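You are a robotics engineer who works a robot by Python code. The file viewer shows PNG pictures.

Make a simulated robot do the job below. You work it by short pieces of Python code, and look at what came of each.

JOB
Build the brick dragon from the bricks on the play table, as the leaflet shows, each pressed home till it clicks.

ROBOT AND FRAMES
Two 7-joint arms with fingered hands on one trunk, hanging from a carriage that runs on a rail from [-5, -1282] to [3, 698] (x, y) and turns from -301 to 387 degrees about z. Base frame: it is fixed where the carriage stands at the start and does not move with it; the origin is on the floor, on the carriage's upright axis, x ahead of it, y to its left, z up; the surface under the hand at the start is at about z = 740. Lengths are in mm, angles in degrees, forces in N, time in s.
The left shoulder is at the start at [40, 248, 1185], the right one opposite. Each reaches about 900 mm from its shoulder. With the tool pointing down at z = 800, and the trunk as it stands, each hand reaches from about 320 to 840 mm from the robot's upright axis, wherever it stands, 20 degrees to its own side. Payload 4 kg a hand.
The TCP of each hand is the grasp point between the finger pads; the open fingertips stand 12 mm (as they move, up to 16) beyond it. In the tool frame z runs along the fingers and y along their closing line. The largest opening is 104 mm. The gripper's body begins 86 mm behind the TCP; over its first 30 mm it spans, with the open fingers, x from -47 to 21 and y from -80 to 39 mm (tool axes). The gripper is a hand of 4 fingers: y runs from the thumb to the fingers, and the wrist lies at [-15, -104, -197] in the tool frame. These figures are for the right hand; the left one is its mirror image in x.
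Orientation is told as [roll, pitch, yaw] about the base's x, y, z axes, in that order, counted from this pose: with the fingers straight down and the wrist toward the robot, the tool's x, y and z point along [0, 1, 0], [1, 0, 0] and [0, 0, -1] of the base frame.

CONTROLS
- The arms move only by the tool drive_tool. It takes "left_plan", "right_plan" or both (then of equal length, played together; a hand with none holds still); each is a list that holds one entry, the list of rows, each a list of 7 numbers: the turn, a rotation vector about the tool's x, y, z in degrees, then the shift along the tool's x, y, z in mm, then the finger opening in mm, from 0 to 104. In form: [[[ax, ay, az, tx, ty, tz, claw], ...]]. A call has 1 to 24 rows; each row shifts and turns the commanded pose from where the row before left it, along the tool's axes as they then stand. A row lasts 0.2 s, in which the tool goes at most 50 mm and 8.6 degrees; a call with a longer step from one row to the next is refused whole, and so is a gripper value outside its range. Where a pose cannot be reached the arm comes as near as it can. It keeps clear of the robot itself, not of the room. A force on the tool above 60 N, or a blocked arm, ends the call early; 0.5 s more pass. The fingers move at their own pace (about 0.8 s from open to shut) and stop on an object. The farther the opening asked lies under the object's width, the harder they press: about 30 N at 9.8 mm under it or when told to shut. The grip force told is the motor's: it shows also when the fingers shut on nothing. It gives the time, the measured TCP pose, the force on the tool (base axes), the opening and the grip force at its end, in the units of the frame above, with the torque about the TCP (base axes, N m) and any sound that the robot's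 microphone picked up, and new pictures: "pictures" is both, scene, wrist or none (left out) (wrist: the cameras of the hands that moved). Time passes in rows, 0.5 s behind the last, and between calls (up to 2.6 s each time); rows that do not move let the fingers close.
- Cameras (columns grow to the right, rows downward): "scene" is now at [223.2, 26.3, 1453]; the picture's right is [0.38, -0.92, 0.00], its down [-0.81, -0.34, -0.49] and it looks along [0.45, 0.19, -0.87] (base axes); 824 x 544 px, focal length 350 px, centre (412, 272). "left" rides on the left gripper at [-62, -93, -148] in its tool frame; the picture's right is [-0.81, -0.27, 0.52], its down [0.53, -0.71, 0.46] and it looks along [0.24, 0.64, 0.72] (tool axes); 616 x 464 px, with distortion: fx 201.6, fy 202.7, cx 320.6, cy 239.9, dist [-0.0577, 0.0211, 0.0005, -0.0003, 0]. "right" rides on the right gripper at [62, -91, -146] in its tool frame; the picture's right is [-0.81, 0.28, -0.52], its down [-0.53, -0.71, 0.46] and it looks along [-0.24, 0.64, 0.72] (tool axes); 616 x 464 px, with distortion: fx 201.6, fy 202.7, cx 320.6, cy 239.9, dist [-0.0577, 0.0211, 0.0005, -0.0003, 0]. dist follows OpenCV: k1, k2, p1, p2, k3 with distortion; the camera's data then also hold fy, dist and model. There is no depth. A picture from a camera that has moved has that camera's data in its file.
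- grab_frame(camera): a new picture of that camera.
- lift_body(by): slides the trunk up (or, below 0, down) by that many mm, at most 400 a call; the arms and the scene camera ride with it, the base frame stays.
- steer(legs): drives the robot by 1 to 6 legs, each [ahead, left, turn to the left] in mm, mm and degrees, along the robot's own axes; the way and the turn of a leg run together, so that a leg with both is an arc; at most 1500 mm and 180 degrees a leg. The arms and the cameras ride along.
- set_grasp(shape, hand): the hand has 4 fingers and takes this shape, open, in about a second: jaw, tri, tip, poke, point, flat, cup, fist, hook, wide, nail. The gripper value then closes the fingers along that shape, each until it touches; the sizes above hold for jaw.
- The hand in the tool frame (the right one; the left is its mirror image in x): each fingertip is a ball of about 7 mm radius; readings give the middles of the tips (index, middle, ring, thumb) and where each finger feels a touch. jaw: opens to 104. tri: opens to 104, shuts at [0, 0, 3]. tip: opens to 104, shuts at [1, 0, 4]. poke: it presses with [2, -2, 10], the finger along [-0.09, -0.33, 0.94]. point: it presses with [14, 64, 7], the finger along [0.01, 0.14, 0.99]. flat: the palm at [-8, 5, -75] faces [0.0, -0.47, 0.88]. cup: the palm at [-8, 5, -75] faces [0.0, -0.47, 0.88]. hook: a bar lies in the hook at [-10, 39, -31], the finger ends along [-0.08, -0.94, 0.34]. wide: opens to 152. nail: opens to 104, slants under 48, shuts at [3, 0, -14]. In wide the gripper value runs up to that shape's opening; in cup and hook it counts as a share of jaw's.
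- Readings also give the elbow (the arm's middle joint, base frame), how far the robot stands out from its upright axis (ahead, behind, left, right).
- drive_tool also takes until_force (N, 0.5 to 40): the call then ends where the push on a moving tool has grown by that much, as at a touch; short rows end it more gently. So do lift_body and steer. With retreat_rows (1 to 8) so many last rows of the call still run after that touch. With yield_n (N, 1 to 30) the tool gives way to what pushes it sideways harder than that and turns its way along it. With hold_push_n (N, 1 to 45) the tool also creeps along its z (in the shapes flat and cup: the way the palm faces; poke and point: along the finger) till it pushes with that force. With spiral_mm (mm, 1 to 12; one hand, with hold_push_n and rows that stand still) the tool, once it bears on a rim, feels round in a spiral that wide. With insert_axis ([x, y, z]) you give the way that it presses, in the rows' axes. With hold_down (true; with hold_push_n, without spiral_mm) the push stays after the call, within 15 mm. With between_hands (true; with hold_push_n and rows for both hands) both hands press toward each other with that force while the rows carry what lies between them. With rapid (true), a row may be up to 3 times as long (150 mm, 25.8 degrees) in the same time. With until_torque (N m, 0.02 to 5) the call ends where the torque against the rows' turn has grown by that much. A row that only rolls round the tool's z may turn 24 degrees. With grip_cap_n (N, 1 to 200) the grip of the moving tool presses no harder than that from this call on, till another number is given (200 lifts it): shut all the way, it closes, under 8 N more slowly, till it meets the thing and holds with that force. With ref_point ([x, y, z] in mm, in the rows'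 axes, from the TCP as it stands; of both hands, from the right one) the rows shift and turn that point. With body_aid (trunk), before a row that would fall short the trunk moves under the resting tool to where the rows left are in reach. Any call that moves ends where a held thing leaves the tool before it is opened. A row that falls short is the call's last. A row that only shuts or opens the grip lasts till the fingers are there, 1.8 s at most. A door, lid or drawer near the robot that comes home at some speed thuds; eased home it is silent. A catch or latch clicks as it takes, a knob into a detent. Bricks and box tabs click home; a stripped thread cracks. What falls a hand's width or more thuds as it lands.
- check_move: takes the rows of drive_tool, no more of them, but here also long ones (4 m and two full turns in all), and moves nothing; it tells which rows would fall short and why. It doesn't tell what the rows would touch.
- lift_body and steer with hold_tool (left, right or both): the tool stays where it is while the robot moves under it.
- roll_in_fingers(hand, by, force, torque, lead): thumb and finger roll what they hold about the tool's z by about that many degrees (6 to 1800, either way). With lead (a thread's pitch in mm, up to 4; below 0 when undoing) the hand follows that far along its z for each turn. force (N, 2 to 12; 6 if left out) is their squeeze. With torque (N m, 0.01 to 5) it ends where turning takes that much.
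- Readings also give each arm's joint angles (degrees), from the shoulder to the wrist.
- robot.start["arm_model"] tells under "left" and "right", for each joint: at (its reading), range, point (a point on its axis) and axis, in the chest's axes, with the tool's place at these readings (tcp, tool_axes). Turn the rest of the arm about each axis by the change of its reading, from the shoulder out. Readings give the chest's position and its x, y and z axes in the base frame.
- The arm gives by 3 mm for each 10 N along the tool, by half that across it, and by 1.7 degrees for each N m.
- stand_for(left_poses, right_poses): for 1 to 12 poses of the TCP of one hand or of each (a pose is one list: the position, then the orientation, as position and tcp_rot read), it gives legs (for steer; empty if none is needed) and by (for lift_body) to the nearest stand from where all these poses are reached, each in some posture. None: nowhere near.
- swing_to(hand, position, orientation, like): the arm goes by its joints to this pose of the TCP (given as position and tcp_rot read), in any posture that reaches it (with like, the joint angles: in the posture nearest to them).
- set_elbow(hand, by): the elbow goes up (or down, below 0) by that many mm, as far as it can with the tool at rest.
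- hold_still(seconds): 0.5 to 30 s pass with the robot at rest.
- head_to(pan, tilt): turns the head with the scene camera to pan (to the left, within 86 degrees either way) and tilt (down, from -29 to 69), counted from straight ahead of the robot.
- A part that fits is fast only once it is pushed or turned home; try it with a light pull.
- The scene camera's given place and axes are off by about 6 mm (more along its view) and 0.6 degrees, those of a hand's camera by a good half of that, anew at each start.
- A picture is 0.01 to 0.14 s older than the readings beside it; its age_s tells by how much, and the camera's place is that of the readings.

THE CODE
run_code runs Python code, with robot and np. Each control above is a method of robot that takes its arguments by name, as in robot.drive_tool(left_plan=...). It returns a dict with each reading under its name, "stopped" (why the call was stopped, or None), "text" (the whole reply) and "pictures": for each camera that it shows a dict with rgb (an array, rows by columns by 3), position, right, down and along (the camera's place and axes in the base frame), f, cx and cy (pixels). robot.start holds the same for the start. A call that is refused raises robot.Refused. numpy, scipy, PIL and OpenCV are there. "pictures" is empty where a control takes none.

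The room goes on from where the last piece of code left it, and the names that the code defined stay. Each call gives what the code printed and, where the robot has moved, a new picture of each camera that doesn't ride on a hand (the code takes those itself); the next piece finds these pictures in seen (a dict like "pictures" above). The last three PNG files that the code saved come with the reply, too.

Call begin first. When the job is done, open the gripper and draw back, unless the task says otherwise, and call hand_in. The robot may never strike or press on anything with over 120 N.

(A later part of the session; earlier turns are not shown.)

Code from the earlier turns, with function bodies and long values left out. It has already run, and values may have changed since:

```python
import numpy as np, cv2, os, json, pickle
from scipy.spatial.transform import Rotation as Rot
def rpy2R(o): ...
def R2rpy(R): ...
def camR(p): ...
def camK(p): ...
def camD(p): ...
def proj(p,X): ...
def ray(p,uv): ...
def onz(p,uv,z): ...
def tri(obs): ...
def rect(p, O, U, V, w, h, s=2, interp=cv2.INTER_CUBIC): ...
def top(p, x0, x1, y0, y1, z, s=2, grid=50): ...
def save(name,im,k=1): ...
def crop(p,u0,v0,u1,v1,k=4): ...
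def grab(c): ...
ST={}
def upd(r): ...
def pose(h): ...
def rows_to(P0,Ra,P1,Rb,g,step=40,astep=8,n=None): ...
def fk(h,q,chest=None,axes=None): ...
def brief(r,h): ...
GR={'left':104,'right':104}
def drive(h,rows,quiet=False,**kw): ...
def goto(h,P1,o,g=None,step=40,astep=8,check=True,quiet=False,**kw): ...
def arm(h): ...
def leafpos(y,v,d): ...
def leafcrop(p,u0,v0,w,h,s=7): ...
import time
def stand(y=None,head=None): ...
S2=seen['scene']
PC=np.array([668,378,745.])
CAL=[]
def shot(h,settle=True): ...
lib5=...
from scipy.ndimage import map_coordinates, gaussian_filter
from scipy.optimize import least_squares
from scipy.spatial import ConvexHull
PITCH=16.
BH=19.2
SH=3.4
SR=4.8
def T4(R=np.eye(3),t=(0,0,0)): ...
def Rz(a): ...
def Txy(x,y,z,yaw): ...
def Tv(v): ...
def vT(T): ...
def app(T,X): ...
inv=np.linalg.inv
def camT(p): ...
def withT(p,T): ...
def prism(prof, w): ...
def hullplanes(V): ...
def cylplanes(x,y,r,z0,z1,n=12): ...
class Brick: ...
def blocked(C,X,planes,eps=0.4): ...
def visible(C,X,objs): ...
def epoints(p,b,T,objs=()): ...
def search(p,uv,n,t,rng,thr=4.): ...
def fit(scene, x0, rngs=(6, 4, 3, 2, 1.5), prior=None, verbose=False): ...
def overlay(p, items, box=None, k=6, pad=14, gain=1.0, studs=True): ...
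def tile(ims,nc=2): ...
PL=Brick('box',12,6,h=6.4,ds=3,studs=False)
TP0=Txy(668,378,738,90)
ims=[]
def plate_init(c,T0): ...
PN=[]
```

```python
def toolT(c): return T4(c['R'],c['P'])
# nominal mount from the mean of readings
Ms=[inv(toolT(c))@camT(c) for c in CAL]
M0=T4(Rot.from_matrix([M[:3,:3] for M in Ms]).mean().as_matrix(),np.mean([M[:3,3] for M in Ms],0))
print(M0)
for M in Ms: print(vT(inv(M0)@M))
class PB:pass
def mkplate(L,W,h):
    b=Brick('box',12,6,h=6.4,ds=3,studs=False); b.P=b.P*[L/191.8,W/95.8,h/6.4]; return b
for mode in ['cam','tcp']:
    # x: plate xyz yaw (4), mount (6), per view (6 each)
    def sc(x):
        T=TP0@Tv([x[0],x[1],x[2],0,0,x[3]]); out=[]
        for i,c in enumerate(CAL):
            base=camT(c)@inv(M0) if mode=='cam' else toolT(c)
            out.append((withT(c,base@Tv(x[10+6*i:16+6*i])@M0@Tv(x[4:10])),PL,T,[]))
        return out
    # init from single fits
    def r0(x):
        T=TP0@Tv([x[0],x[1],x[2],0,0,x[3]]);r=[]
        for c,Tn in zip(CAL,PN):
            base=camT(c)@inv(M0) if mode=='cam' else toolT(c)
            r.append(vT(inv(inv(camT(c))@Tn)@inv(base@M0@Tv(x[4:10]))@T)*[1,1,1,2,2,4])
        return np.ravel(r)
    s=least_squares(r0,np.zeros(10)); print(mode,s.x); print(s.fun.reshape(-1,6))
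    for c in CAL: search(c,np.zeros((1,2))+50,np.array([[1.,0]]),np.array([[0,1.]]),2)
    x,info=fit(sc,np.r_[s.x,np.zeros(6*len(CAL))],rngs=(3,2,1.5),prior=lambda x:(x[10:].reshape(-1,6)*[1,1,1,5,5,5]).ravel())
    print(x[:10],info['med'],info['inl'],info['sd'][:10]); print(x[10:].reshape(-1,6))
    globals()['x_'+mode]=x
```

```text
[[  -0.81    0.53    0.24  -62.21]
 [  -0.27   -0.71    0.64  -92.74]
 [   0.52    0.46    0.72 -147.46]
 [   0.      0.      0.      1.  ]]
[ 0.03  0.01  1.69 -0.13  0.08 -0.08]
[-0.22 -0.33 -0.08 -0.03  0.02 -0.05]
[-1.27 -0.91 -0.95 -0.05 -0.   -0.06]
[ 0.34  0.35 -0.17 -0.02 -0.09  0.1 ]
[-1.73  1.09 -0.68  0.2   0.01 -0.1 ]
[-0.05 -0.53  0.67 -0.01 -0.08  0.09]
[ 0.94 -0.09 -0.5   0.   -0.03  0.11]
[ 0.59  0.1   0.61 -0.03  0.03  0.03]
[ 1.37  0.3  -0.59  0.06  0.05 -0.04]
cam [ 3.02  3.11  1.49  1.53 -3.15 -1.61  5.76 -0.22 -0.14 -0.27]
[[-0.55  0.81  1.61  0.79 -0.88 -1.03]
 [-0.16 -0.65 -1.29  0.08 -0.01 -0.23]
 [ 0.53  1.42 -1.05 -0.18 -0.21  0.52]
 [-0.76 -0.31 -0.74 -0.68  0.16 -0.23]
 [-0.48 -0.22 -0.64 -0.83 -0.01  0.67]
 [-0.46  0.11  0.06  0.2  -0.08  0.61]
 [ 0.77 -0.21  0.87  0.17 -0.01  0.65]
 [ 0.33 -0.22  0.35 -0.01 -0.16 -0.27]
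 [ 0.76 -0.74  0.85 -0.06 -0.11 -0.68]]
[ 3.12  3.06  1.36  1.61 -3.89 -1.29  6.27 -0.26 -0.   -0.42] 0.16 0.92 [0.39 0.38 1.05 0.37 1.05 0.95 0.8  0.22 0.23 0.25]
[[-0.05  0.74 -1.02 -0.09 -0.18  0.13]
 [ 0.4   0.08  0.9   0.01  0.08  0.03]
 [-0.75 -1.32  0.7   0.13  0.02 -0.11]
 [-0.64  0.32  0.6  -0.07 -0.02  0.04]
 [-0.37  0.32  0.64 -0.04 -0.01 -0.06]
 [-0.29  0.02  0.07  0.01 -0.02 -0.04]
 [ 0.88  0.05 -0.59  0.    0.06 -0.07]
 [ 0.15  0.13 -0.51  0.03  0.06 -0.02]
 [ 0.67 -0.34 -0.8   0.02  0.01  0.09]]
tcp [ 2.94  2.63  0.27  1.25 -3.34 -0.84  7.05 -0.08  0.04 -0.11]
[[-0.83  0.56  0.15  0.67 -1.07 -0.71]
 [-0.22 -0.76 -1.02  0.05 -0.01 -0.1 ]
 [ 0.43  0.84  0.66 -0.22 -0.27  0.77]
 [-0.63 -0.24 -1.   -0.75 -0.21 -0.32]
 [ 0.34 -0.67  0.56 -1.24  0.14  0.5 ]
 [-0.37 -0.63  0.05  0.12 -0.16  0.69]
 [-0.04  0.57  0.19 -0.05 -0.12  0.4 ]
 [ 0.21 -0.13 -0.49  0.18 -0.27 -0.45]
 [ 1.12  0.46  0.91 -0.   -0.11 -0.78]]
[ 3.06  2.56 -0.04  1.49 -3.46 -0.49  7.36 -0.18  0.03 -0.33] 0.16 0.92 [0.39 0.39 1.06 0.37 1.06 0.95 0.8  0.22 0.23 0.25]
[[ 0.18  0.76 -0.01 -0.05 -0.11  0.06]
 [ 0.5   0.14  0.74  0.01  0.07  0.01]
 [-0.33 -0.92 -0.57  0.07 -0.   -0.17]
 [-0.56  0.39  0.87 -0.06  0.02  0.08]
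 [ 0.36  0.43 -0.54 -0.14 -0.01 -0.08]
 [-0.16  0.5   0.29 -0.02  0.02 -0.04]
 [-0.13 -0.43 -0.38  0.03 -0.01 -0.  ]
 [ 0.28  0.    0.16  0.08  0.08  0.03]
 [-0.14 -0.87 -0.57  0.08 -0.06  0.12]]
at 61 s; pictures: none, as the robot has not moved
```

```python
lib6=r'''
CMD={};CN={}
def sync(h): CMD[h]=pose(h);CN[h]=1
LEAF=np.array([[262+0.5*v,y,1000-0.866*v] for v in range(0,300,15) for y in range(196,622,15)],float)
def clear(h):
    P,R,pts=fk(h,ST[h+'_joint angles']);ch=[pts[1],pts[3],pts[5],P]
    X=np.vstack([np.linspace(a,b,15) for a,b in zip(ch[:-1],ch[1:])])
    return round(float(np.linalg.norm(X[:,None]-LEAF[None],axis=2).min()))
def arm(h):
    P,R,pts=fk(h,ST[h+'_joint angles']); print('  q',ST[h+'_joint angles'],'elbow',pts[3].round(),'leaflet',clear(h),'span',round(np.linalg.norm(pts[5]-pts[1])))
def brief(r,h):
    print(h,'P',r[h+'_position'],'o',r[h+'_tcp_rot'],'F',r[h+'_wrist_force'],'M',r[h+'_moment'],'w',r[h+'_gripper_width'],'gf',r[h+'_gripper_force'],'stop',r['stopped'])
    for ln in r['text'].split('\n'):
        k=ln.split(':')[0]
        if k in('clock','trunk travel left (down, up)','robot x, y, heading','stands out','chest position','chest axes','head pan, tilt') or 'joints allow' in k: continue
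        if k.split('_',1)[-1] in('position','tcp_rot','wrist_force','moment','gripper_width','gripper_force','shape','fingertips','joint angles','elbow'): continue
        print('    |',ln)
def drive(h,rows,quiet=False,**kw):
    if h not in CMD: sync(h)
    r=upd(robot.drive_tool(**{h+'_plan':[rows]},**kw)); GR[h]=rows[-1][6]
    P,R=CMD[h]
    for w in rows: P=P+R@np.array(w[3:6]);R=R@Rot.from_rotvec(np.radians(w[:3])).as_matrix()
    Pm,Rm=pose(h);e=Pm-P;er=Rot.from_matrix(R.T@Rm).as_rotvec()
    if r['stopped'] or any(k in kw for k in('hold_push_n','yield_n')) or np.linalg.norm(e)>5 or np.degrees(np.linalg.norm(er))>2:
        if not r['stopped'] and 'hold_push_n' not in kw: print('  !! off by',e,np.degrees(er))
        sync(h)
    elif np.linalg.norm(r[h+'_wrist_force'])<3:
        CN[h]=min(CN[h]+1,4);a=1/CN[h];CMD[h]=(P+a*e,R@Rot.from_rotvec(a*er).as_matrix())
    else: CMD[h]=(P,R)
    if not quiet or r['stopped'] or 'sound' in r['text']: brief(r,h)
    if clear(h)<95: print('  !! near the leaflet',clear(h))
    return r
def goto(h,P1,o=None,g=None,step=40,astep=8,check=True,quiet=True,**kw):
    if h not in CMD: sync(h)
    P,R=CMD[h]; Rb=R if o is None else rpy2R(o) if np.ndim(o)==1 else o
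    g=GR[h] if g is None else g
    rows=rows_to(P,R,np.array(P1,float),Rb,g,step,astep)
    if check:
        c=robot.check_move(**{h+'_plan':[rows if len(rows)<=24 else rows_to(P,R,np.array(P1,float),Rb,g,n=24)]})
        if 'every row is in reach' not in c['text']:
            print('CHECK:',c['text']); raise RuntimeError('out of reach')
    while rows:
        r=drive(h,rows[:24],quiet=quiet,**kw); rows=rows[24:]
        if r['stopped']: break
    return r
def shift(h,d,**kw):
    if h not in CMD: sync(h)
    return goto(h,CMD[h][0]+np.array(d,float),**kw)
def stand(y=None,head=None,z=None):
    x0,y0,h0=ST['robot x, y, heading'];legs=[]
    dz=0 if z is None else z-ST['chest position'][2]
    if dz>8: upd(robot.lift_body(by=float(dz)))
    if y is not None and abs(y-y0)>12:
        d=np.array([0.00404,1.0])*(y-y0);a=np.radians(h0)
        legs.append([float(d[0]*np.cos(a)+d[1]*np.sin(a)),float(-d[0]*np.sin(a)+d[1]*np.cos(a)),0.])
    if head is not None and abs(head-h0)>2: legs.append([0.,0.,float(head-h0)])
    if legs:
        r=upd(robot.steer(legs=legs))
        if r['stopped']: print('STEER',r['stopped'])
    if dz<-8: upd(robot.lift_body(by=float(dz)))
    print('stand',ST['robot x, y, heading'],ST['chest position'][2]); sync('left');sync('right')
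MOUNT={};MNOM={}
def toolT(c): return T4(c['R'],c['P'])
def shot(h,settle=True):
    if settle: upd(robot.hold_still(seconds=0.5))
    p=dict(robot.grab_frame(camera=h)['pictures'][h])
    p['P'],p['R']=pose(h); p['hand']=h; p['tips']=np.array(ST[h+'_fingertips']); p['w']=ST[h+'_gripper_width']; p['raw']=camT(p); p['cmd']=CMD.get(h)
    p['F']=[gaussian_filter(p['rgb'][...,c].astype(float),0.5) for c in range(3)]
    if h in MOUNT:
        A=toolT(p);B=p['raw']@inv(MNOM[h]);T=A@Tv(0.4*vT(inv(A)@B))
        p['T']=T;p=withT(p,T@MOUNT[h])
    return p
'''
open('lib6.py','w').write(lib6); exec(lib6)
MNOM['left']=M0; MOUNT['left']=M0@Tv(x_tcp[4:10])
goto('left',[565,330,860],[0,0,-70],g=32); arm('left')
goto('left',[565,330,770]); arm('left')
C1=shot('left'); print(C1['P'],C1['tips'])
r=shift('left',[0,0,-30],step=2,until_force=2,quiet=False); print(r['left_fingertips'])
r=upd(robot.hold_still(seconds=0.5)); brief(r,'left'); print(r['text'])
C2=shot('left')
shift('left',[0,0,40],quiet=False)
save('a',C2['rgb'],2)
```

```text
!! near the leaflet 72
  q [-20.3, 11.9, 25.8, 107.5, -141.1, 62.2, 145.1] elbow [ 263.  645. 1069.] leaflet 72 span 450
  !! near the leaflet 69
  q [-18.2, 13.7, 20.7, 91.1, -137.0, 48.8, 138.4] elbow [ 276.  637. 1067.] leaflet 69 span 518
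[565.4 329.3 772.7] [[ -8.4  22.7   3.8]
 [  8.4  22.9   3.4]
 [ 25.1  -7.8 -55.5]
 [  0.2 -24.3   3.1]]
left P [566.3, 330.6, 751.9] o [-0.1, 0.4, -69.8] F [-0.1, 0.1, 0.4] M [0.01, 0.01, -0.01] w 32.4 gf 0.0 stop stopped in row 11 (left hand): the force on the tool changed by as much as was asked; the commanded pose now lies on the row's line, as far along as the tool got
    | left_touch: [[-12.9, 23.2, 12.0], -, -, -]
    | stopped in row 11 (left hand): the force on the tool changed by as much as was asked; the commanded pose now lies on the row's line, as far along as the tool got
  !! near the leaflet 68
[[-9.3, 22.8, 3.3], [8.4, 22.9, 3.4], [25.1, -7.8, -55.5], [0.2, -24.3, 3.1]]
left P [565.3, 329.5, 751.8] o [-0.1, 0.4, -69.9] F [1.2, -0.2, 0.9] M [-0.03, 0.04, 0.01] w 32.2 gf 0.0 stop None
    | left_mean force: [-0.05, 0.11, 0.33]
    | right_mean force: [-0.07, 0.16, -0.11]
clock: 69.7
left_position: [565.3, 329.5, 751.8]
left_tcp_rot: [-0.1, 0.4, -69.9]
left_wrist_force: [1.2, -0.2, 0.9]
left_mean force: [-0.05, 0.11, 0.33]
left_moment: [-0.03, 0.04, 0.01]
left_gripper_width: 32.2
left_gripper_force: 0.0
left_shape: tri
left_fingertips: [[-9.0, 24.4, 4.5], [8.4, 22.9, 3.4], [25.1, -7.8, -55.5], [0.2, -24.3, 3.1]]
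left_joint angles: [-17.1, 13.5, 20.2, 87.0, -135.8, 46.3, 135.8]
left_elbow: [275.5, 633.8, 1062.0]
right_position: [263.9, -18.8, 1223.4]
right_tcp_rot: [0.0, 0.0, -59.5]
right_wrist_force: [0.6, -0.2, -0.2]
right_mean force: [-0.07, 0.16, -0.11]
right_moment: [-0.01, 0.01, 0.02]
right_gripper_width: 103.8
right_gripper_force: 0.2
right_shape: jaw
right_fingertips: [[6.7, 57.9, 3.3], [-11.2, 58.5, 3.6], [-27.9, 58.5, -0.2], [0.1, -58.8, 2.1]]
right_joint angles: [40.5, -9.7, -30.1, 107.5, -7.3, -115.2, 27.7]
right_elbow: [-18.1, 120.9, 1149.9]
trunk travel left (down, up): [-495.0, 268.0]
robot x, y, heading: [0.7, 441.3, -59.6]
stands out: [606.0, 97.0, 520.0, 313.0]
chest position: [2.1, 441.1, 1373.3]
chest axes: [[0.5074, -0.8617, 0.0], [0.8617, 0.5074, 0.0], [0.0, 0.0, 1.0]]
head pan, tilt: [70.1, 60.0]
left P [565.0, 332.2, 792.8] o [0.0, 0.4, -69.8] F [-0.9, -1.2, 1.1] M [0.06, -0.01, 0.03] w 31.7 gf 0.0 stop None
  !! near the leaflet 71
at 71 s; pictures: scene, a.png
```

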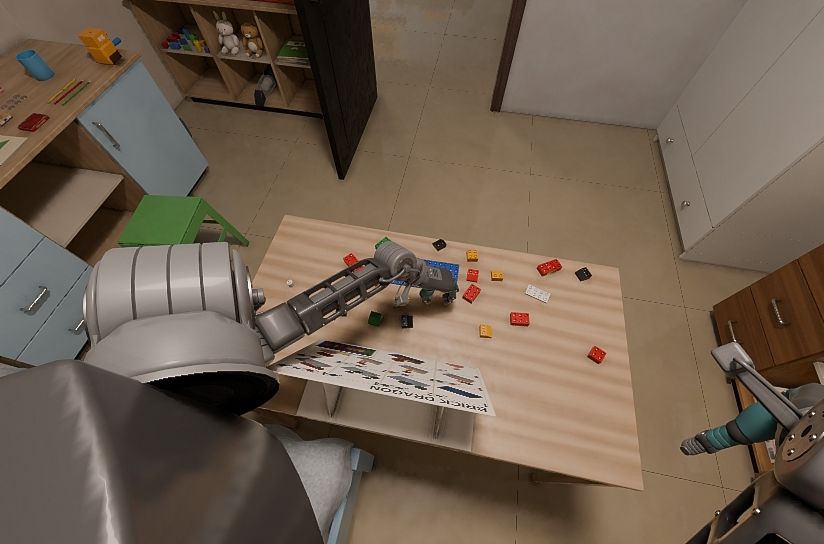

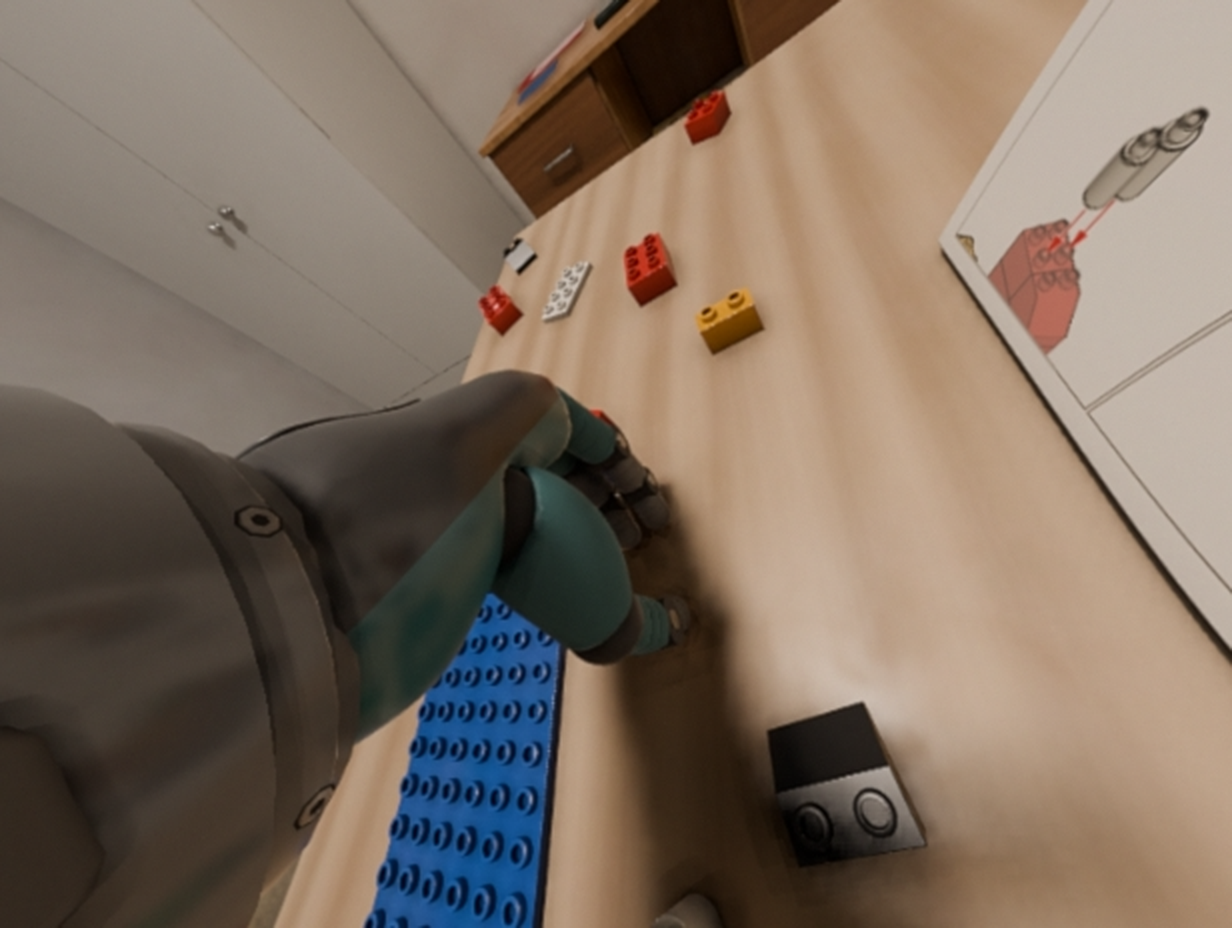

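```python
stand(z=1445)
arm('left')
goto('left',[600,400,920]); arm('left')
q=list(ST['left_joint angles']); like=q[:4]+[q[4]+180,-q[5],q[6]-180]; print(like)
r=upd(robot.swing_to(hand='left',position=[600,400,920],orientation=[0,0,-70],like=like)); brief(r,'left'); sync('left'); arm('left')
```

```text
stand [0.7, 441.3, -59.6] 1444.9
  q [-19.7, 13.6, 21.9, 95.5, -137.8, 51.3, 140.3] elbow [ 271.  646. 1141.] leaflet 138 span 501
  q [-26.6, 18.7, 31.4, 101.8, -127.4, 57.8, 137.3] elbow [ 282.  690. 1163.] leaflet 175 span 475
[-26.6, 18.7, 31.4, 101.8, 52.599999999999994, -57.8, -42.69999999999999]
left P [600.7, 399.6, 920.9] o [-0.1, -0.2, -69.9] F [0.5, -0.1, -0.2] M [0.01, 0.01, 0.01] w 31.7 gf 0.0 stop None
  q [-27.3, 20.2, 30.8, 101.6, 54.0, -56.8, -42.1] elbow [ 287.  696. 1166.] leaflet 181 span 475
at 78 s; pictures: scene
```

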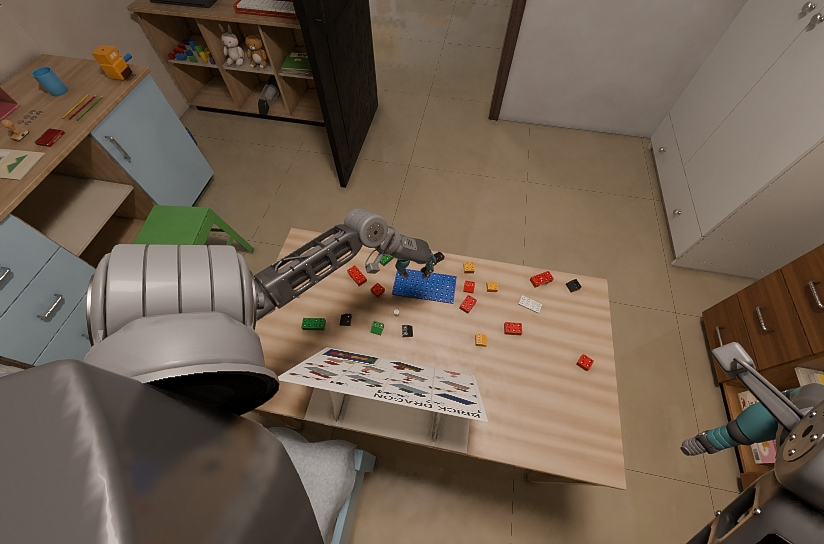

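```python
CAL2=[C1,C2]
for P,o in [([640,450,1050],[0,0,-40]),([680,470,960],[0,0,-10]),([600,480,810],[0,0,-20]),([640,560,810],[0,0,-45]),([700,520,830],[0,0,-20])]:
    goto('left',P,o); arm('left'); CAL2.append(shot('left'))
save('a',tile([c['rgb'] for c in CAL2[1:]],3))
```

```text
q [-28.1, 16.1, 45.3, 120.9, 37.4, -70.9, -8.3] elbow [ 268.  698. 1165.] leaflet 185 span 388
  q [-20.7, 11.6, 38.8, 107.2, 10.0, -61.6, 19.5] elbow [ 263.  653. 1143.] leaflet 147 span 451
  q [-30.8, 12.6, 24.4, 91.5, 8.2, -33.5, 24.8] elbow [ 239.  693. 1161.] leaflet 130 span 516
  q [-45.5, 57.0, -3.5, 77.3, 54.4, 1.3, 13.9] elbow [ 416.  762. 1298.] leaflet 240 span 567
  q [-29.7, 31.3, 22.4, 79.0, 27.5, -29.5, 22.5] elbow [ 335.  718. 1196.] leaflet 219 span 561
at 87 s; pictures: scene, a.png
```

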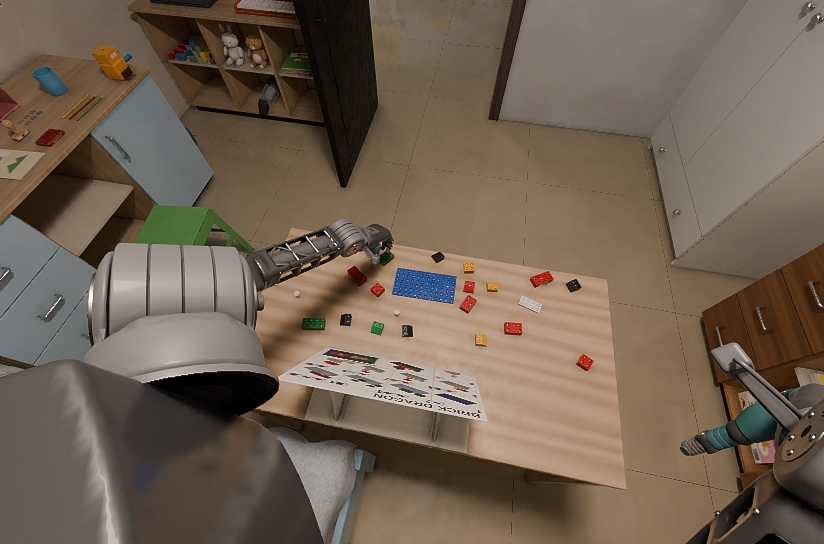

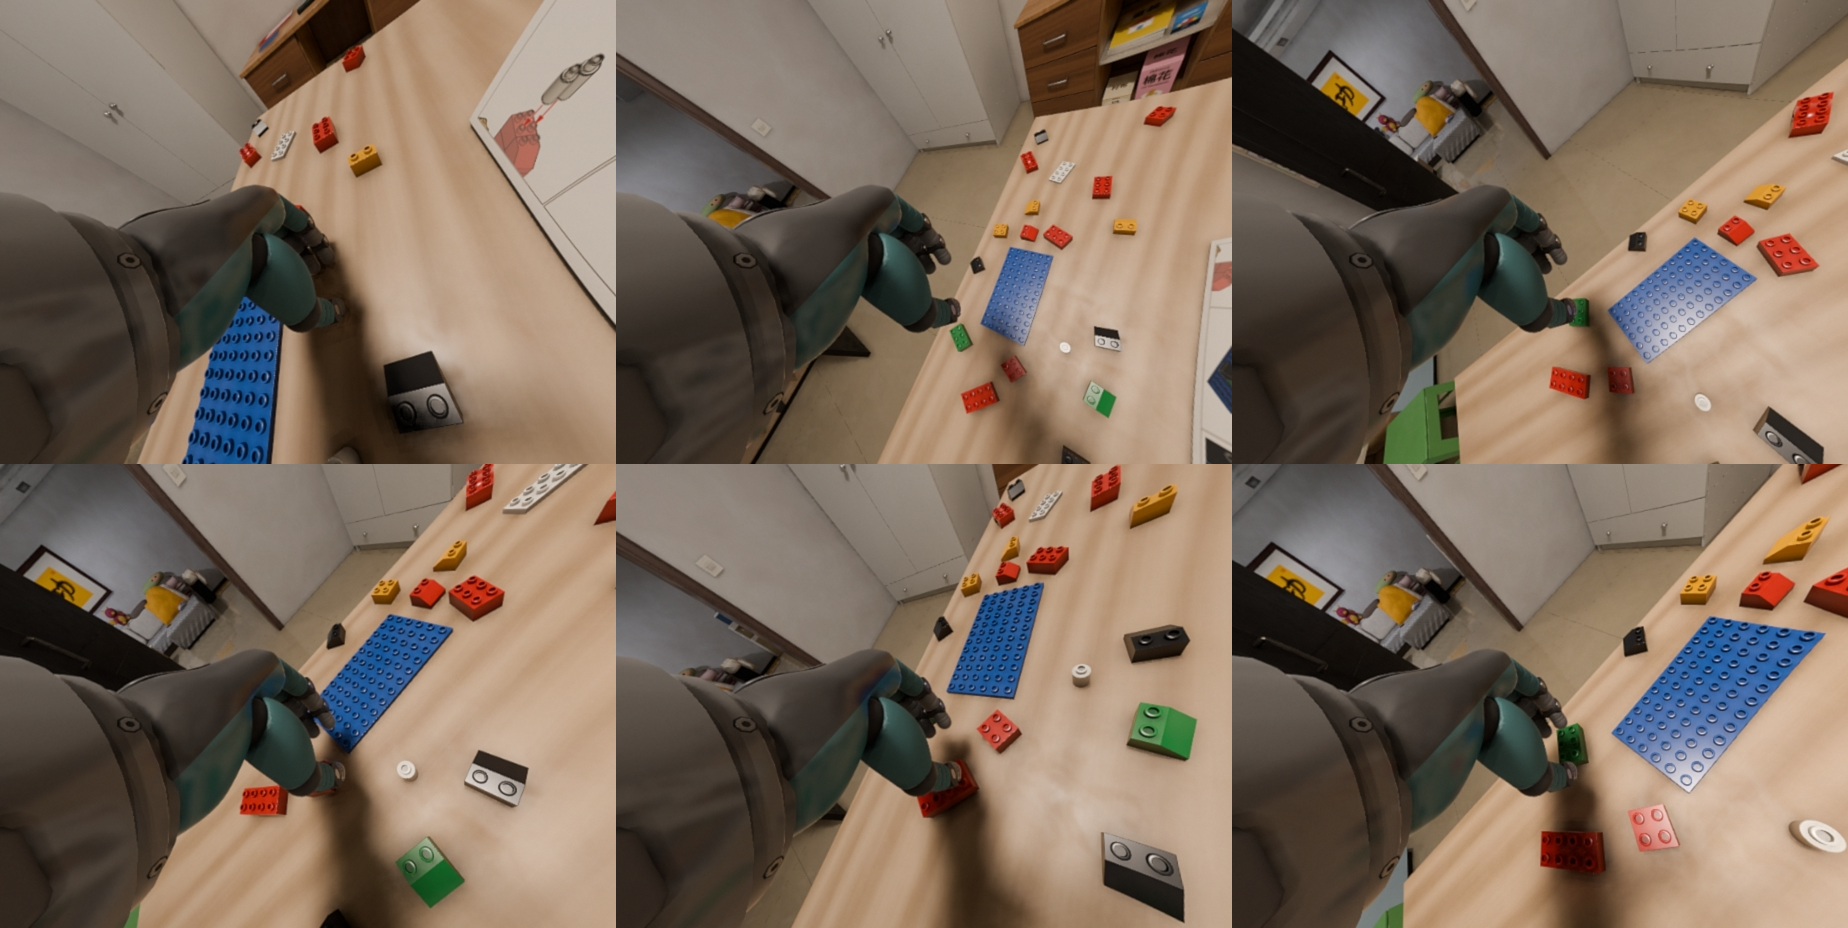

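```python
HP=np.array([(0,390),(60,400),(120,425),(170,432),(235,458),(260,440),(330,415),(410,398),(470,380),(520,370),(550,378),(565,395),(610,425),(630,450),(655,475),(670,510),(665,528),(645,535),(635,548),(622,550),(630,580),(640,597),(665,597),(680,595),(692,610),(688,635),(670,645),(640,655),(600,665),(575,655),(530,620),(495,595),(470,630),(440,680),(400,715),(355,740),(340,790),(300,850),(260,900),(250,928),(0,928)])/2
def handmask(p,dil=5):
    m=np.zeros((464,616),np.uint8); cv2.fillPoly(m,[HP.round().astype(np.int32)],1)
    q=withT(p,MOUNT['left']); t=p['tips']
    if p['w']>36 or p['w']<27:
        for i,root in[(0,(305,225)),(1,(295,245)),(3,(305,318))]:
            uv=proj(q,t[i]); cv2.line(m,tuple(int(v) for v in uv.round()),root,1,22 if i<3 else 28)
    return cv2.dilate(m,np.ones((dil,dil),np.uint8))>0
ALL=CAL+CAL2
for c in ALL:
    c['mask']=handmask(c)
    if 'raw' not in c: c['raw']=camT(c)
    A=toolT(c);B=c['raw']@inv(M0);c['T']=A@Tv(0.4*vT(inv(A)@B))
import copy
def scaled(b,s,h):
    o=copy.copy(b); o.P=b.P*[s,s,h/b.h]; return o
def sc(x):
    T=Txy(x[0],x[1],x[2]-x[11],x[3]); b=scaled(PL,1+x[10]/100,x[11])
    return [(withT(c,c['T']@Tv(x[12+6*i:18+6*i])@M0@Tv(x[4:10])),b,T,[]) for i,c in enumerate(ALL)]
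# visibility uses the unscaled solid: test without self-occlusion problems
_vis=visible
def epoints_s(p,b,T,objs=()):
    if hasattr(b,'orig'):
        Pl,uv,n,t=_ep(p,b.orig,T@T4(t=[0,0,b.hh-b.orig.h]),objs); Pl=Pl*b.sc; return Pl,proj(p,app(T,Pl)),n,t
    return _ep(p,b,T,objs)
_ep=epoints
x0=np.r_[665.4,381.1,744.4,91.5,x_tcp[4:10],0,6.4,np.zeros(6*len(ALL))]
def sc(x):
    T=Txy(x[0],x[1],x[2]-x[11],x[3])@np.diag([1+x[10]/100,1+x[10]/100,x[11]/6.4,1])
    return [(withT(c,c['T']@Tv(x[12+6*i:18+6*i])@M0@Tv(x[4:10])),PL,T,[]) for i,c in enumerate(ALL)]
t0=time.time()
x,info=fit(sc,x0,rngs=(4,3,2,1.5),prior=lambda x:(x[12:].reshape(-1,6)*[1.5,1.5,1.5,7,7,7]).ravel())
print(x[:12],info['med'],info['inl'],info['sd'][:12],time.time()-t0); print(x[12:].reshape(-1,6))
xB=x
S=sc(x); save('a',tile([overlay(S[i][0],[S[i][1:]],k=5,studs=False) for i in (10,13,14,15)]))
```

```text
[665.05 380.98 744.48  91.51  -3.2   -0.64   7.76  -0.22   0.04  -0.35  -0.13   5.18] 0.15 0.9 [0.25 0.25 0.69 0.14 0.53 0.54 0.63 0.09 0.08 0.11 0.16 0.1 ] 5.262505292892456
[[-0.05  0.76 -0.37 -0.1  -0.09  0.06]
 [ 0.37  0.13  0.56  0.    0.07  0.02]
 [-0.58 -1.1  -0.1   0.1  -0.03 -0.11]
 [-0.52  0.2   0.54 -0.02 -0.01  0.05]
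 [-0.05  0.58  0.08 -0.04 -0.01 -0.05]
 [-0.17  0.35  0.32  0.03 -0.01 -0.02]
 [ 0.12 -0.22 -0.38  0.03  0.   -0.01]
 [ 0.13 -0.07  0.01  0.05  0.05  0.01]
 [ 0.15 -0.62 -0.53  0.05 -0.04  0.11]
 [-0.15 -0.05  0.23 -0.01 -0.04 -0.01]
 [ 0.3   0.1  -0.1   0.01 -0.02  0.01]
 [ 0.48  0.49  0.12 -0.08  0.09  0.04]
 [ 0.12 -0.5  -0.34  0.05  0.01 -0.16]
 [-0.1  -0.07 -0.29 -0.07 -0.01  0.01]
 [ 0.02 -0.26  0.1   0.01  0.02 -0.02]
 [-0.07  0.29  0.15 -0.02  0.02  0.07]]
at 87 s; pictures: none, as the robot has not moved
```

```python
MOUNT['left']=M0@Tv(xB[4:10])
VW=[withT(c,c['T']@Tv(xB[12+6*i:18+6*i])@MOUNT['left']) for i,c in enumerate(ALL)]
ZT=739.6
PL=Brick('box',12,6,h=5.0,ds=3,studs=False); TP=Txy(xB[0],xB[1],ZT,xB[3])
BK={'b22':Brick('box',2,2),'b23':Brick('box',3,2),'b24':Brick('box',4,2),'arch':Brick('arch',4,2),'slope':Brick('slope',2,2),'p24':Brick('box',4,2,h=6.4),'round':Brick('round',1,1)}
save('a',np.vstack([top(VW[11],440,820,-150,680,755,1.8),top(S2,440,820,-150,680,755,1.8)]))
```

```text
at 87 s; pictures: a.png
```

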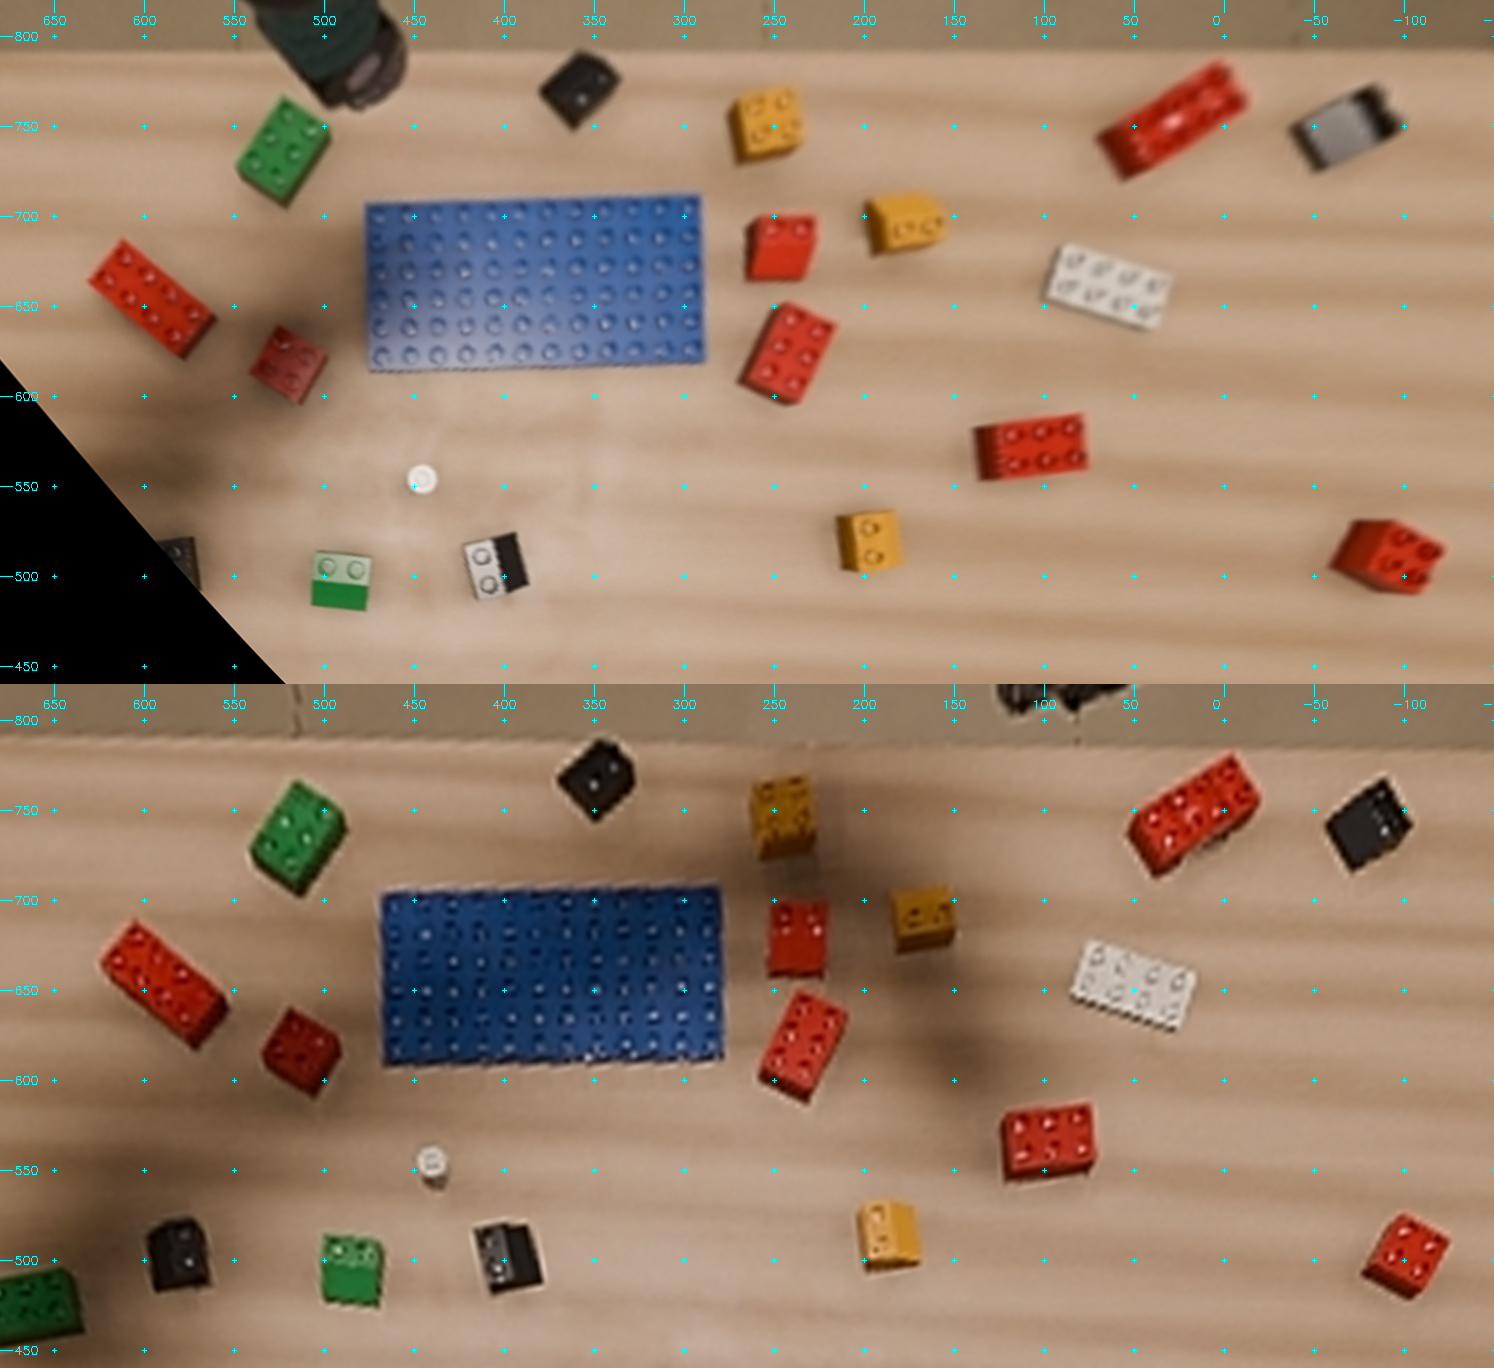

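```python
LOOSE={'g23':['b23',737,523,-31],'r24':['b24',654,597,51],'r22a':['b22',617,520,-32],'ka':['slope',770,358,45],'y22':['b22',752,254,8],'rs':['slope',683,246,180],'ya':['slope',697,178,7],'r23a':['b23',624,243,-27],'r23b':['b23',572,108,95],'yb':['slope',519,196,-86],'wp':['p24',660,63,75],'arch':['arch',753,28,122],'kb':['slope',748,-65,118],'r22b':['b22',511,-90,-30],'kc':['slope',505,405,-78],'gs':['slope',498,490,176],'kd':['slope',505,585,97],'w1':['round',554,445,0],'g24':['b24',475,675,97],'w2':['round',600,760,0]}
def LT(n): v=LOOSE[n]; return Txy(v[1],v[2],ZT,v[3])
def others(n,rad=90): return [(BK[v[0]],LT(k)) for k,v in LOOSE.items() if k!=n and np.hypot(v[1]-LOOSE[n][1],v[2]-LOOSE[n][2])<rad]
ims=[]
for n,v in LOOSE.items():
    b=BK[v[0]]; o=others(n)
    vs=[c for c in VW if len(epoints(c,b,LT(n),o)[0])>20]
    if not vs: print(n,'not seen'); continue
    x,info=fit(lambda x:[(c,b,Txy(x[0],x[1],ZT,x[2]),o) for c in vs],v[1:],rngs=(5,4,3,2),prior=lambda x:[0.01*(x[2]-v[3])])
    x2,info2=fit(lambda x:[(c,b,Txy(x[0],x[1],ZT,x[2])@np.diag([x[4]/b.a,x[5]/b.b,x[3]/b.h,1]),o) for c in vs],[*x,b.h,b.a,b.b],rngs=(3,2,1.5),prior=lambda x:[0.01*(x[2]-v[3])])
    print(n,len(vs),x,info['med'],info['inl'],'| h,a,b',x2[3:],info2['med'])
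    LOOSE[n][1:]=list(x)
    c=max(vs,key=lambda c:len(epoints(c,b,LT(n),o)[0])/np.linalg.norm(c['position']-LT(n)[:3,3])**2)
    im=overlay(c,[(b,LT(n),o)],k=5,pad=6); s=min(1,300/max(im.shape[:2])); ims.append(cv2.resize(im,None,fx=s,fy=s,interpolation=cv2.INTER_AREA))
save('a',tile(ims,5))
```

```text
g23 11 [736.67 523.29 -34.  ] 0.35 0.7 | h,a,b [17.5  23.76 15.68] 0.22
r24 9 [653.64 595.89  50.58] 0.43 0.66 | h,a,b [17.34 31.84 15.61] 0.24
r22a 13 [617.23 520.34 -30.11] 0.48 0.62 | h,a,b [17.46 15.55 15.73] 0.3
ka 14 [775.02 357.41  43.5 ] 0.32 0.75 | h,a,b [18.31 15.75 15.54] 0.24
y22 13 [751.27 253.24  11.68] 0.35 0.73 | h,a,b [17.65 15.5  15.58] 0.18
rs 14 [682.33 243.99 181.28] 0.31 0.78 | h,a,b [17.7  15.94 15.83] 0.22
ya 13 [698.85 174.31   7.83] 0.37 0.69 | h,a,b [17.98 16.35 16.09] 0.26
r23a 14 [623.02 240.98 -25.51] 0.38 0.75 | h,a,b [17.98 23.66 15.8 ] 0.21
r23b 10 [571.08 103.91  96.84] 0.47 0.71 | h,a,b [17.71 23.92 15.56] 0.24
yb 9 [518.85 191.03 -83.92] 0.44 0.67 | h,a,b [18.   16.75 15.51] 0.26
wp 10 [662.29  55.84  73.34] 0.4 0.72 | h,a,b [ 5.36 32.75 16.79] 0.26
arch 13 [753.92  24.34 122.83] 0.64 0.47 | h,a,b [16.35 32.87 15.8 ] 0.37
kb 8 [749.89 -71.37 119.5 ] 0.39 0.65 | h,a,b [18.37 16.02 15.63] 0.31
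<string>:79: RuntimeWarning: invalid value encountered in cast
r22b 7 [509.56 -95.28 -24.36] 0.4 0.72 | h,a,b [17.68 15.4  16.04] 0.28
kc 11 [504.66 403.51 -75.68] 0.49 0.6 | h,a,b [18.46 15.82 15.65] 0.4
gs 4 [495.79 491.15 173.53] 0.45 0.67 | h,a,b [17.9  16.07 15.75] 0.31
kd 3 [504.37 585.06  97.  ] 0.44 0.55 | h,a,b [14.56 15.44 16.3 ] 0.23
w1 16 [552.99 445.79  -5.22] 0.45 0.62 | h,a,b [16.99 12.19 12.08] 0.61
g24 not seen
numpy/_core/fromnumeric.py:3860: RuntimeWarning: Mean of empty slice.
  return _methods._mean(a, axis=axis, dtype=dtype,
numpy/_core/_methods.py:144: RuntimeWarning: invalid value encountered in scalar divide
  ret = ret.dtype.type(ret / rcount)
<string>:119: RuntimeWarning: Mean of empty slice.
w2 2 [600. 760.   0.] nan nan | h,a,b [19.2  7.9  7.9] nan
at 87 s; pictures: a.png
```

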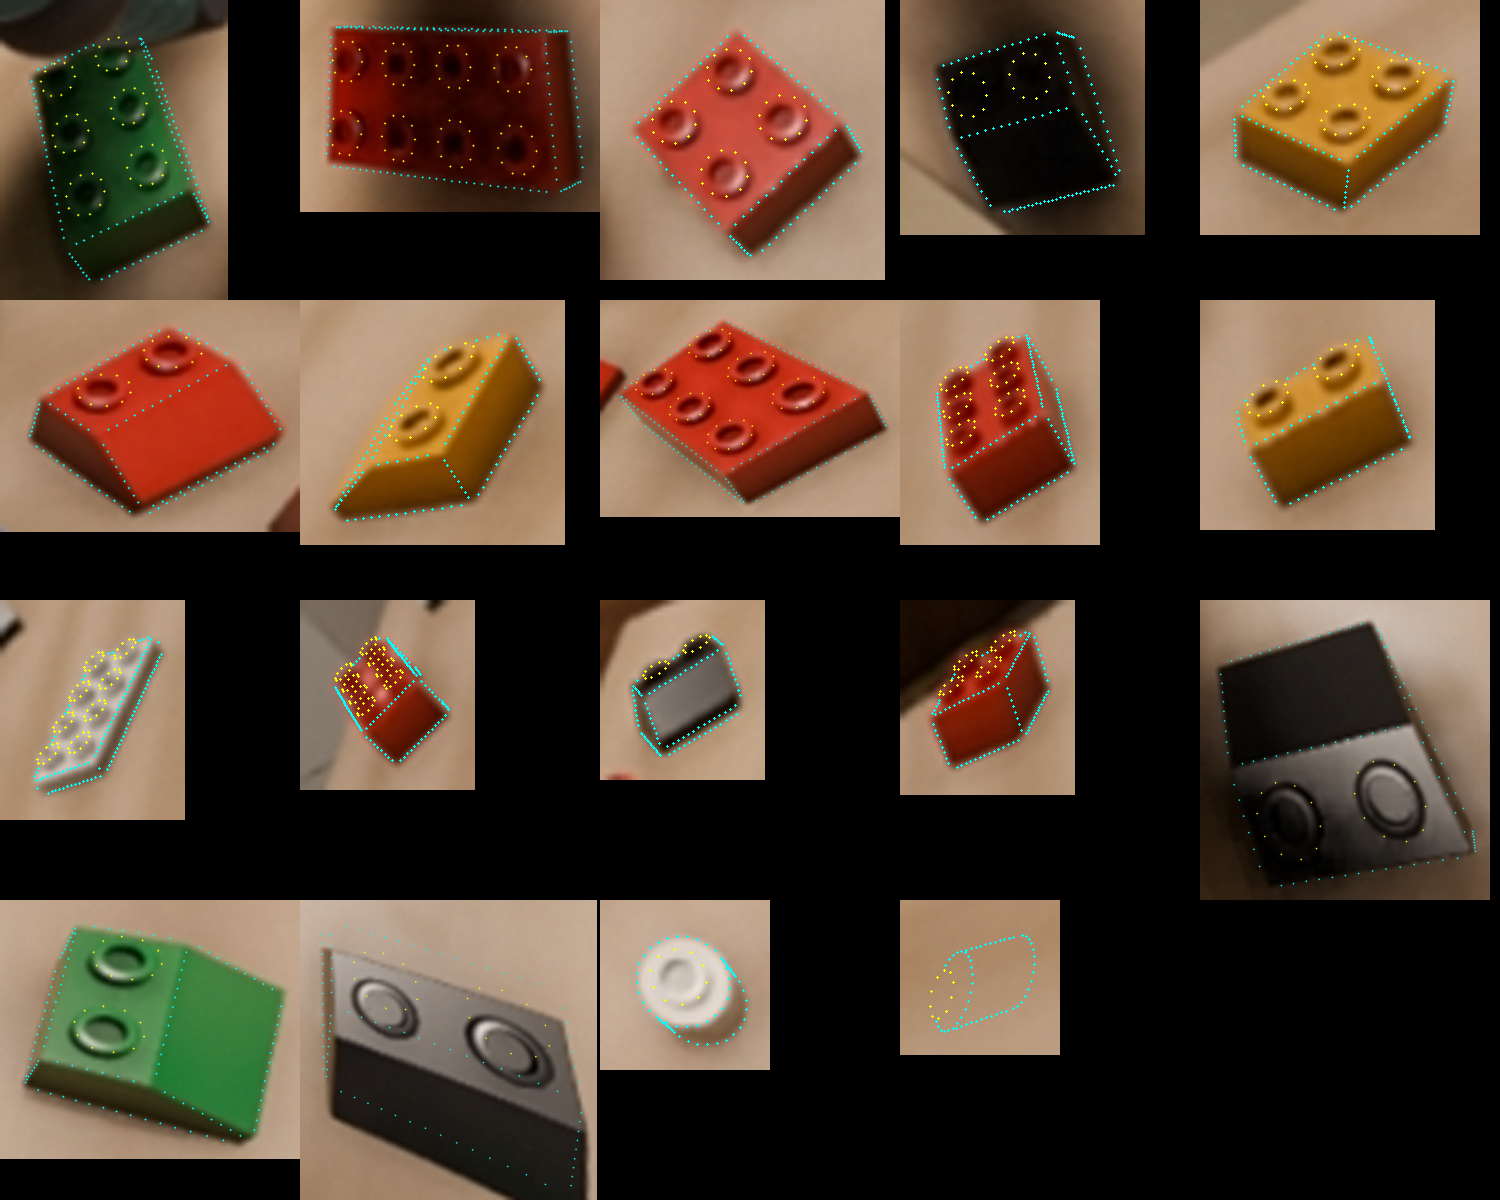

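```python
names=['g23','r24','r22a','y22','rs','ya','r23a','r23b','yb','gs']
nv=len(ALL)
def run(gam):
    for c in ALL: c['F']=[gaussian_filter(200*(c['rgb'][...,k]/200.)**gam,0.5) for k in range(3)]
    pairs=[(i,j) for i in range(nv) for j,n in enumerate(names) if len(epoints(VW[i],BK[LOOSE[n][0]],LT(n),others(n))[0])>25 and np.linalg.norm(VW[i]['position']-LT(n)[:3,3])<380]
    def sc(x):
        vs=[withT(c,c['T']@Tv(x[15+6*i:21+6*i])@M0@Tv(x[4:10])) for i,c in enumerate(ALL)]
        zt=x[2];sh=x[13]
        T=Txy(x[0],x[1],zt,x[3])@np.diag([1+x[10]/100+sh/96,1+x[10]/100+sh/48,x[11]/5.0,1])
        out=[(v,PL,T,[]) for v in vs];o=15+6*nv
        Ts=[Txy(x[o+3*j],x[o+3*j+1],zt,x[o+3*j+2])@np.diag([1+x[10]/100+sh/BK[LOOSE[n][0]].a,1+x[10]/100+sh/16,x[12]/19.2,1]) for j,n in enumerate(names)]
        return out+[(vs[i],BK[LOOSE[names[j]][0]],Ts[j],OT[j]) for i,j in pairs]
    OT=[others(n) for n in names]
    x0=np.r_[xB[0],xB[1],739.4,xB[3],xB[4:10],0,5,18,0,0,xB[12:],np.ravel([LOOSE[n][1:] for n in names])]
    x,info=fit(sc,x0,rngs=(2,1.5),prior=lambda x:np.r_[x[14],(x[15:15+6*nv].reshape(-1,6)*[1.5,1.5,1.5,7,7,7]).ravel()])
    print(gam,x[:14],info['med'],info['inl'],info['sd'][:14])
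    return x
t0=time.time();xC=run(1.0);xD=run(2.2);print(time.time()-t0)
```

```text
1.0 [665.16 380.97 739.04  91.42  -2.99  -0.69   8.03  -0.19   0.03  -0.26   0.04   5.38  18.12  -0.21] 0.16 0.88 [0.24 0.24 0.66 0.1  0.45 0.46 0.59 0.06 0.06 0.07 0.15 0.08 0.06 0.02]
2.2 [665.25 380.96 738.72  91.46  -3.05  -0.83   8.01  -0.22   0.03  -0.27  -0.07   6.33  18.84  -0.04] 0.16 0.88 [0.24 0.24 0.66 0.1  0.46 0.47 0.59 0.07 0.06 0.08 0.15 0.08 0.06 0.02]
28.739636182785034
at 87 s; pictures: none, as the robot has not moved
```

```python
lib7=r'''
def prep(p):
    p['F']=[gaussian_filter((p['rgb'][...,k]/255.)**2.3,0.5) for k in range(3)]
def search(p,uv,n,t,rng,thr=3.):
    s=np.arange(-rng-1,rng+1.01,0.25)
    prof=0
    for k in(-1,0,1):
        q=uv[:,None]+s[None,:,None]*n[:,None]+k*t[:,None]
        prof=prof+np.stack([map_coordinates(F,[q[...,1],q[...,0]],order=1,mode='nearest') for F in p['F']],-1)/3
    g=gaussian_filter(np.linalg.norm(prof[:,4:]-prof[:,:-4],axis=2),(0,1.2));ss=s[2:-2]
    pd=255*np.maximum(prof,0)**(1/2.3);gd=gaussian_filter(np.linalg.norm(pd[:,4:]-pd[:,:-4],axis=2),(0,1.2))
    pk=np.zeros_like(g,bool);pk[:,1:-1]=(g[:,1:-1]>=g[:,:-2])&(g[:,1:-1]>g[:,2:])
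    sc=np.where(pk,np.sqrt(gd)*np.exp(-0.5*(ss/(0.8*rng))**2),0)
    i=np.clip(sc.argmax(1),1,len(ss)-2);r=np.arange(len(uv))
    a,b_,c=g[r,i-1],g[r,i],g[r,i+1]
    d=ss[i]+0.25*np.clip(0.5*(a-c)/np.minimum(a-2*b_+c,-1e-12),-1,1)
    w=np.where((sc.max(1)>0)&(gd[r,i]>thr),np.minimum(1,gd[r,i]/16.),0)
    return d,np.sqrt(w)
def shot(h='left',settle=True,n=1):
    if settle: upd(robot.hold_still(seconds=0.5))
    p=dict(robot.grab_frame(camera=h)['pictures'][h])
    if n>1: p['rgb']=np.mean([p['rgb']]+[robot.grab_frame(camera=h)['pictures'][h]['rgb'] for i in range(n-1)],0).round().astype(np.uint8)
    p['P'],p['R']=pose(h); p['hand']=h; p['tips']=np.array(ST[h+'_fingertips']); p['w']=ST[h+'_gripper_width']; p['raw']=camT(p); p['cmd']=CMD.get(h)
    prep(p)
    if h in MOUNT:
        A=toolT(p);B=p['raw']@inv(MNOM[h]);T=A@Tv(0.4*vT(inv(A)@B))
        p['T']=T;p=withT(p,T@MOUNT[h])
        if h=='left': p['mask']=handmask(p)
    return p
'''
open('lib7.py','w').write(lib7); exec(lib7)
for c in ALL: prep(c)
ZT=739.2; PL=Brick('box',12,6,h=6.4,ds=3,studs=False)
pairs=[(i,j) for i in range(nv) for j,n in enumerate(names) if len(epoints(VW[i],BK[LOOSE[n][0]],LT(n),others(n))[0])>25 and np.linalg.norm(VW[i]['position']-LT(n)[:3,3])<380]
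OT=[others(n) for n in names]
def sc(x):
    vs=[withT(c,c['T']@Tv(x[9+6*i:15+6*i])@M0@Tv(x[3:9])) for i,c in enumerate(ALL)]
    out=[(v,PL,Txy(x[0],x[1],ZT,x[2]),[]) for v in vs];o=9+6*nv
    return out+[(vs[i],BK[LOOSE[names[j]][0]],Txy(x[o+3*j],x[o+3*j+1],ZT,x[o+3*j+2]),OT[j]) for i,j in pairs]
x,info=fit(sc,np.r_[xD[0],xD[1],xD[3],xD[4:10],xD[15:]],rngs=(2,1.5),prior=lambda x:(x[9:9+6*nv].reshape(-1,6)*[1.5,1.5,1.5,7,7,7]).ravel())
print(x[:9],info['med'],info['inl']); print(x[9:9+6*nv].reshape(-1,6).mean(0),x[9:9+6*nv].reshape(-1,6).std(0))
xE=x; MOUNT['left']=M0@Tv(x[3:9]); TP=Txy(x[0],x[1],ZT,x[2]); print(MOUNT['left'][:3,3])
for j,n in enumerate(names): LOOSE[n][1:]=list(x[9+6*nv+3*j:12+6*nv+3*j]); print(n,np.round(LOOSE[n][1:],1))
VW=[withT(c,c['T']@Tv(x[9+6*i:15+6*i])@MOUNT['left']) for i,c in enumerate(ALL)]
# check: fingertips drawn in a picture
c=VW[10]; q=withT(c,MOUNT['left']); im=crop(c,270,200,380,350,7)
for t in c['tips'][[0,1,3]]:
    uv=(proj(q,t)-[270,200]+.5)*7; cv2.circle(im,tuple(int(v) for v in uv),int(7*7*201/np.linalg.norm(t-q['position'])),(255,255,0),1)
save('a',(255*(im/255.)**0.6).astype(np.uint8))
```

```text
[665.33 380.82  91.45  -3.42  -1.3    7.25  -0.22   0.01  -0.27] 0.17 0.87
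[ 0. -0. -0. -0.  0. -0.] [0.32 0.42 0.43 0.06 0.06 0.05]
[ -58.36  -86.2  -144.56]
g23 [737.3 523.2 -34. ]
r24 [654.3 596.7  50.5]
r22a [617.5 520.4 -30.4]
y22 [752.  252.3  11.1]
rs [682.7 243.3 181.2]
ya [699.2 173.6   8.2]
r23a [623.3 240.2 -25.5]
r23b [570.4 102.7  97.1]
yb [518.6 189.6 -83.2]
gs [495.8 491.3 173.4]
at 87 s; pictures: a.png
```

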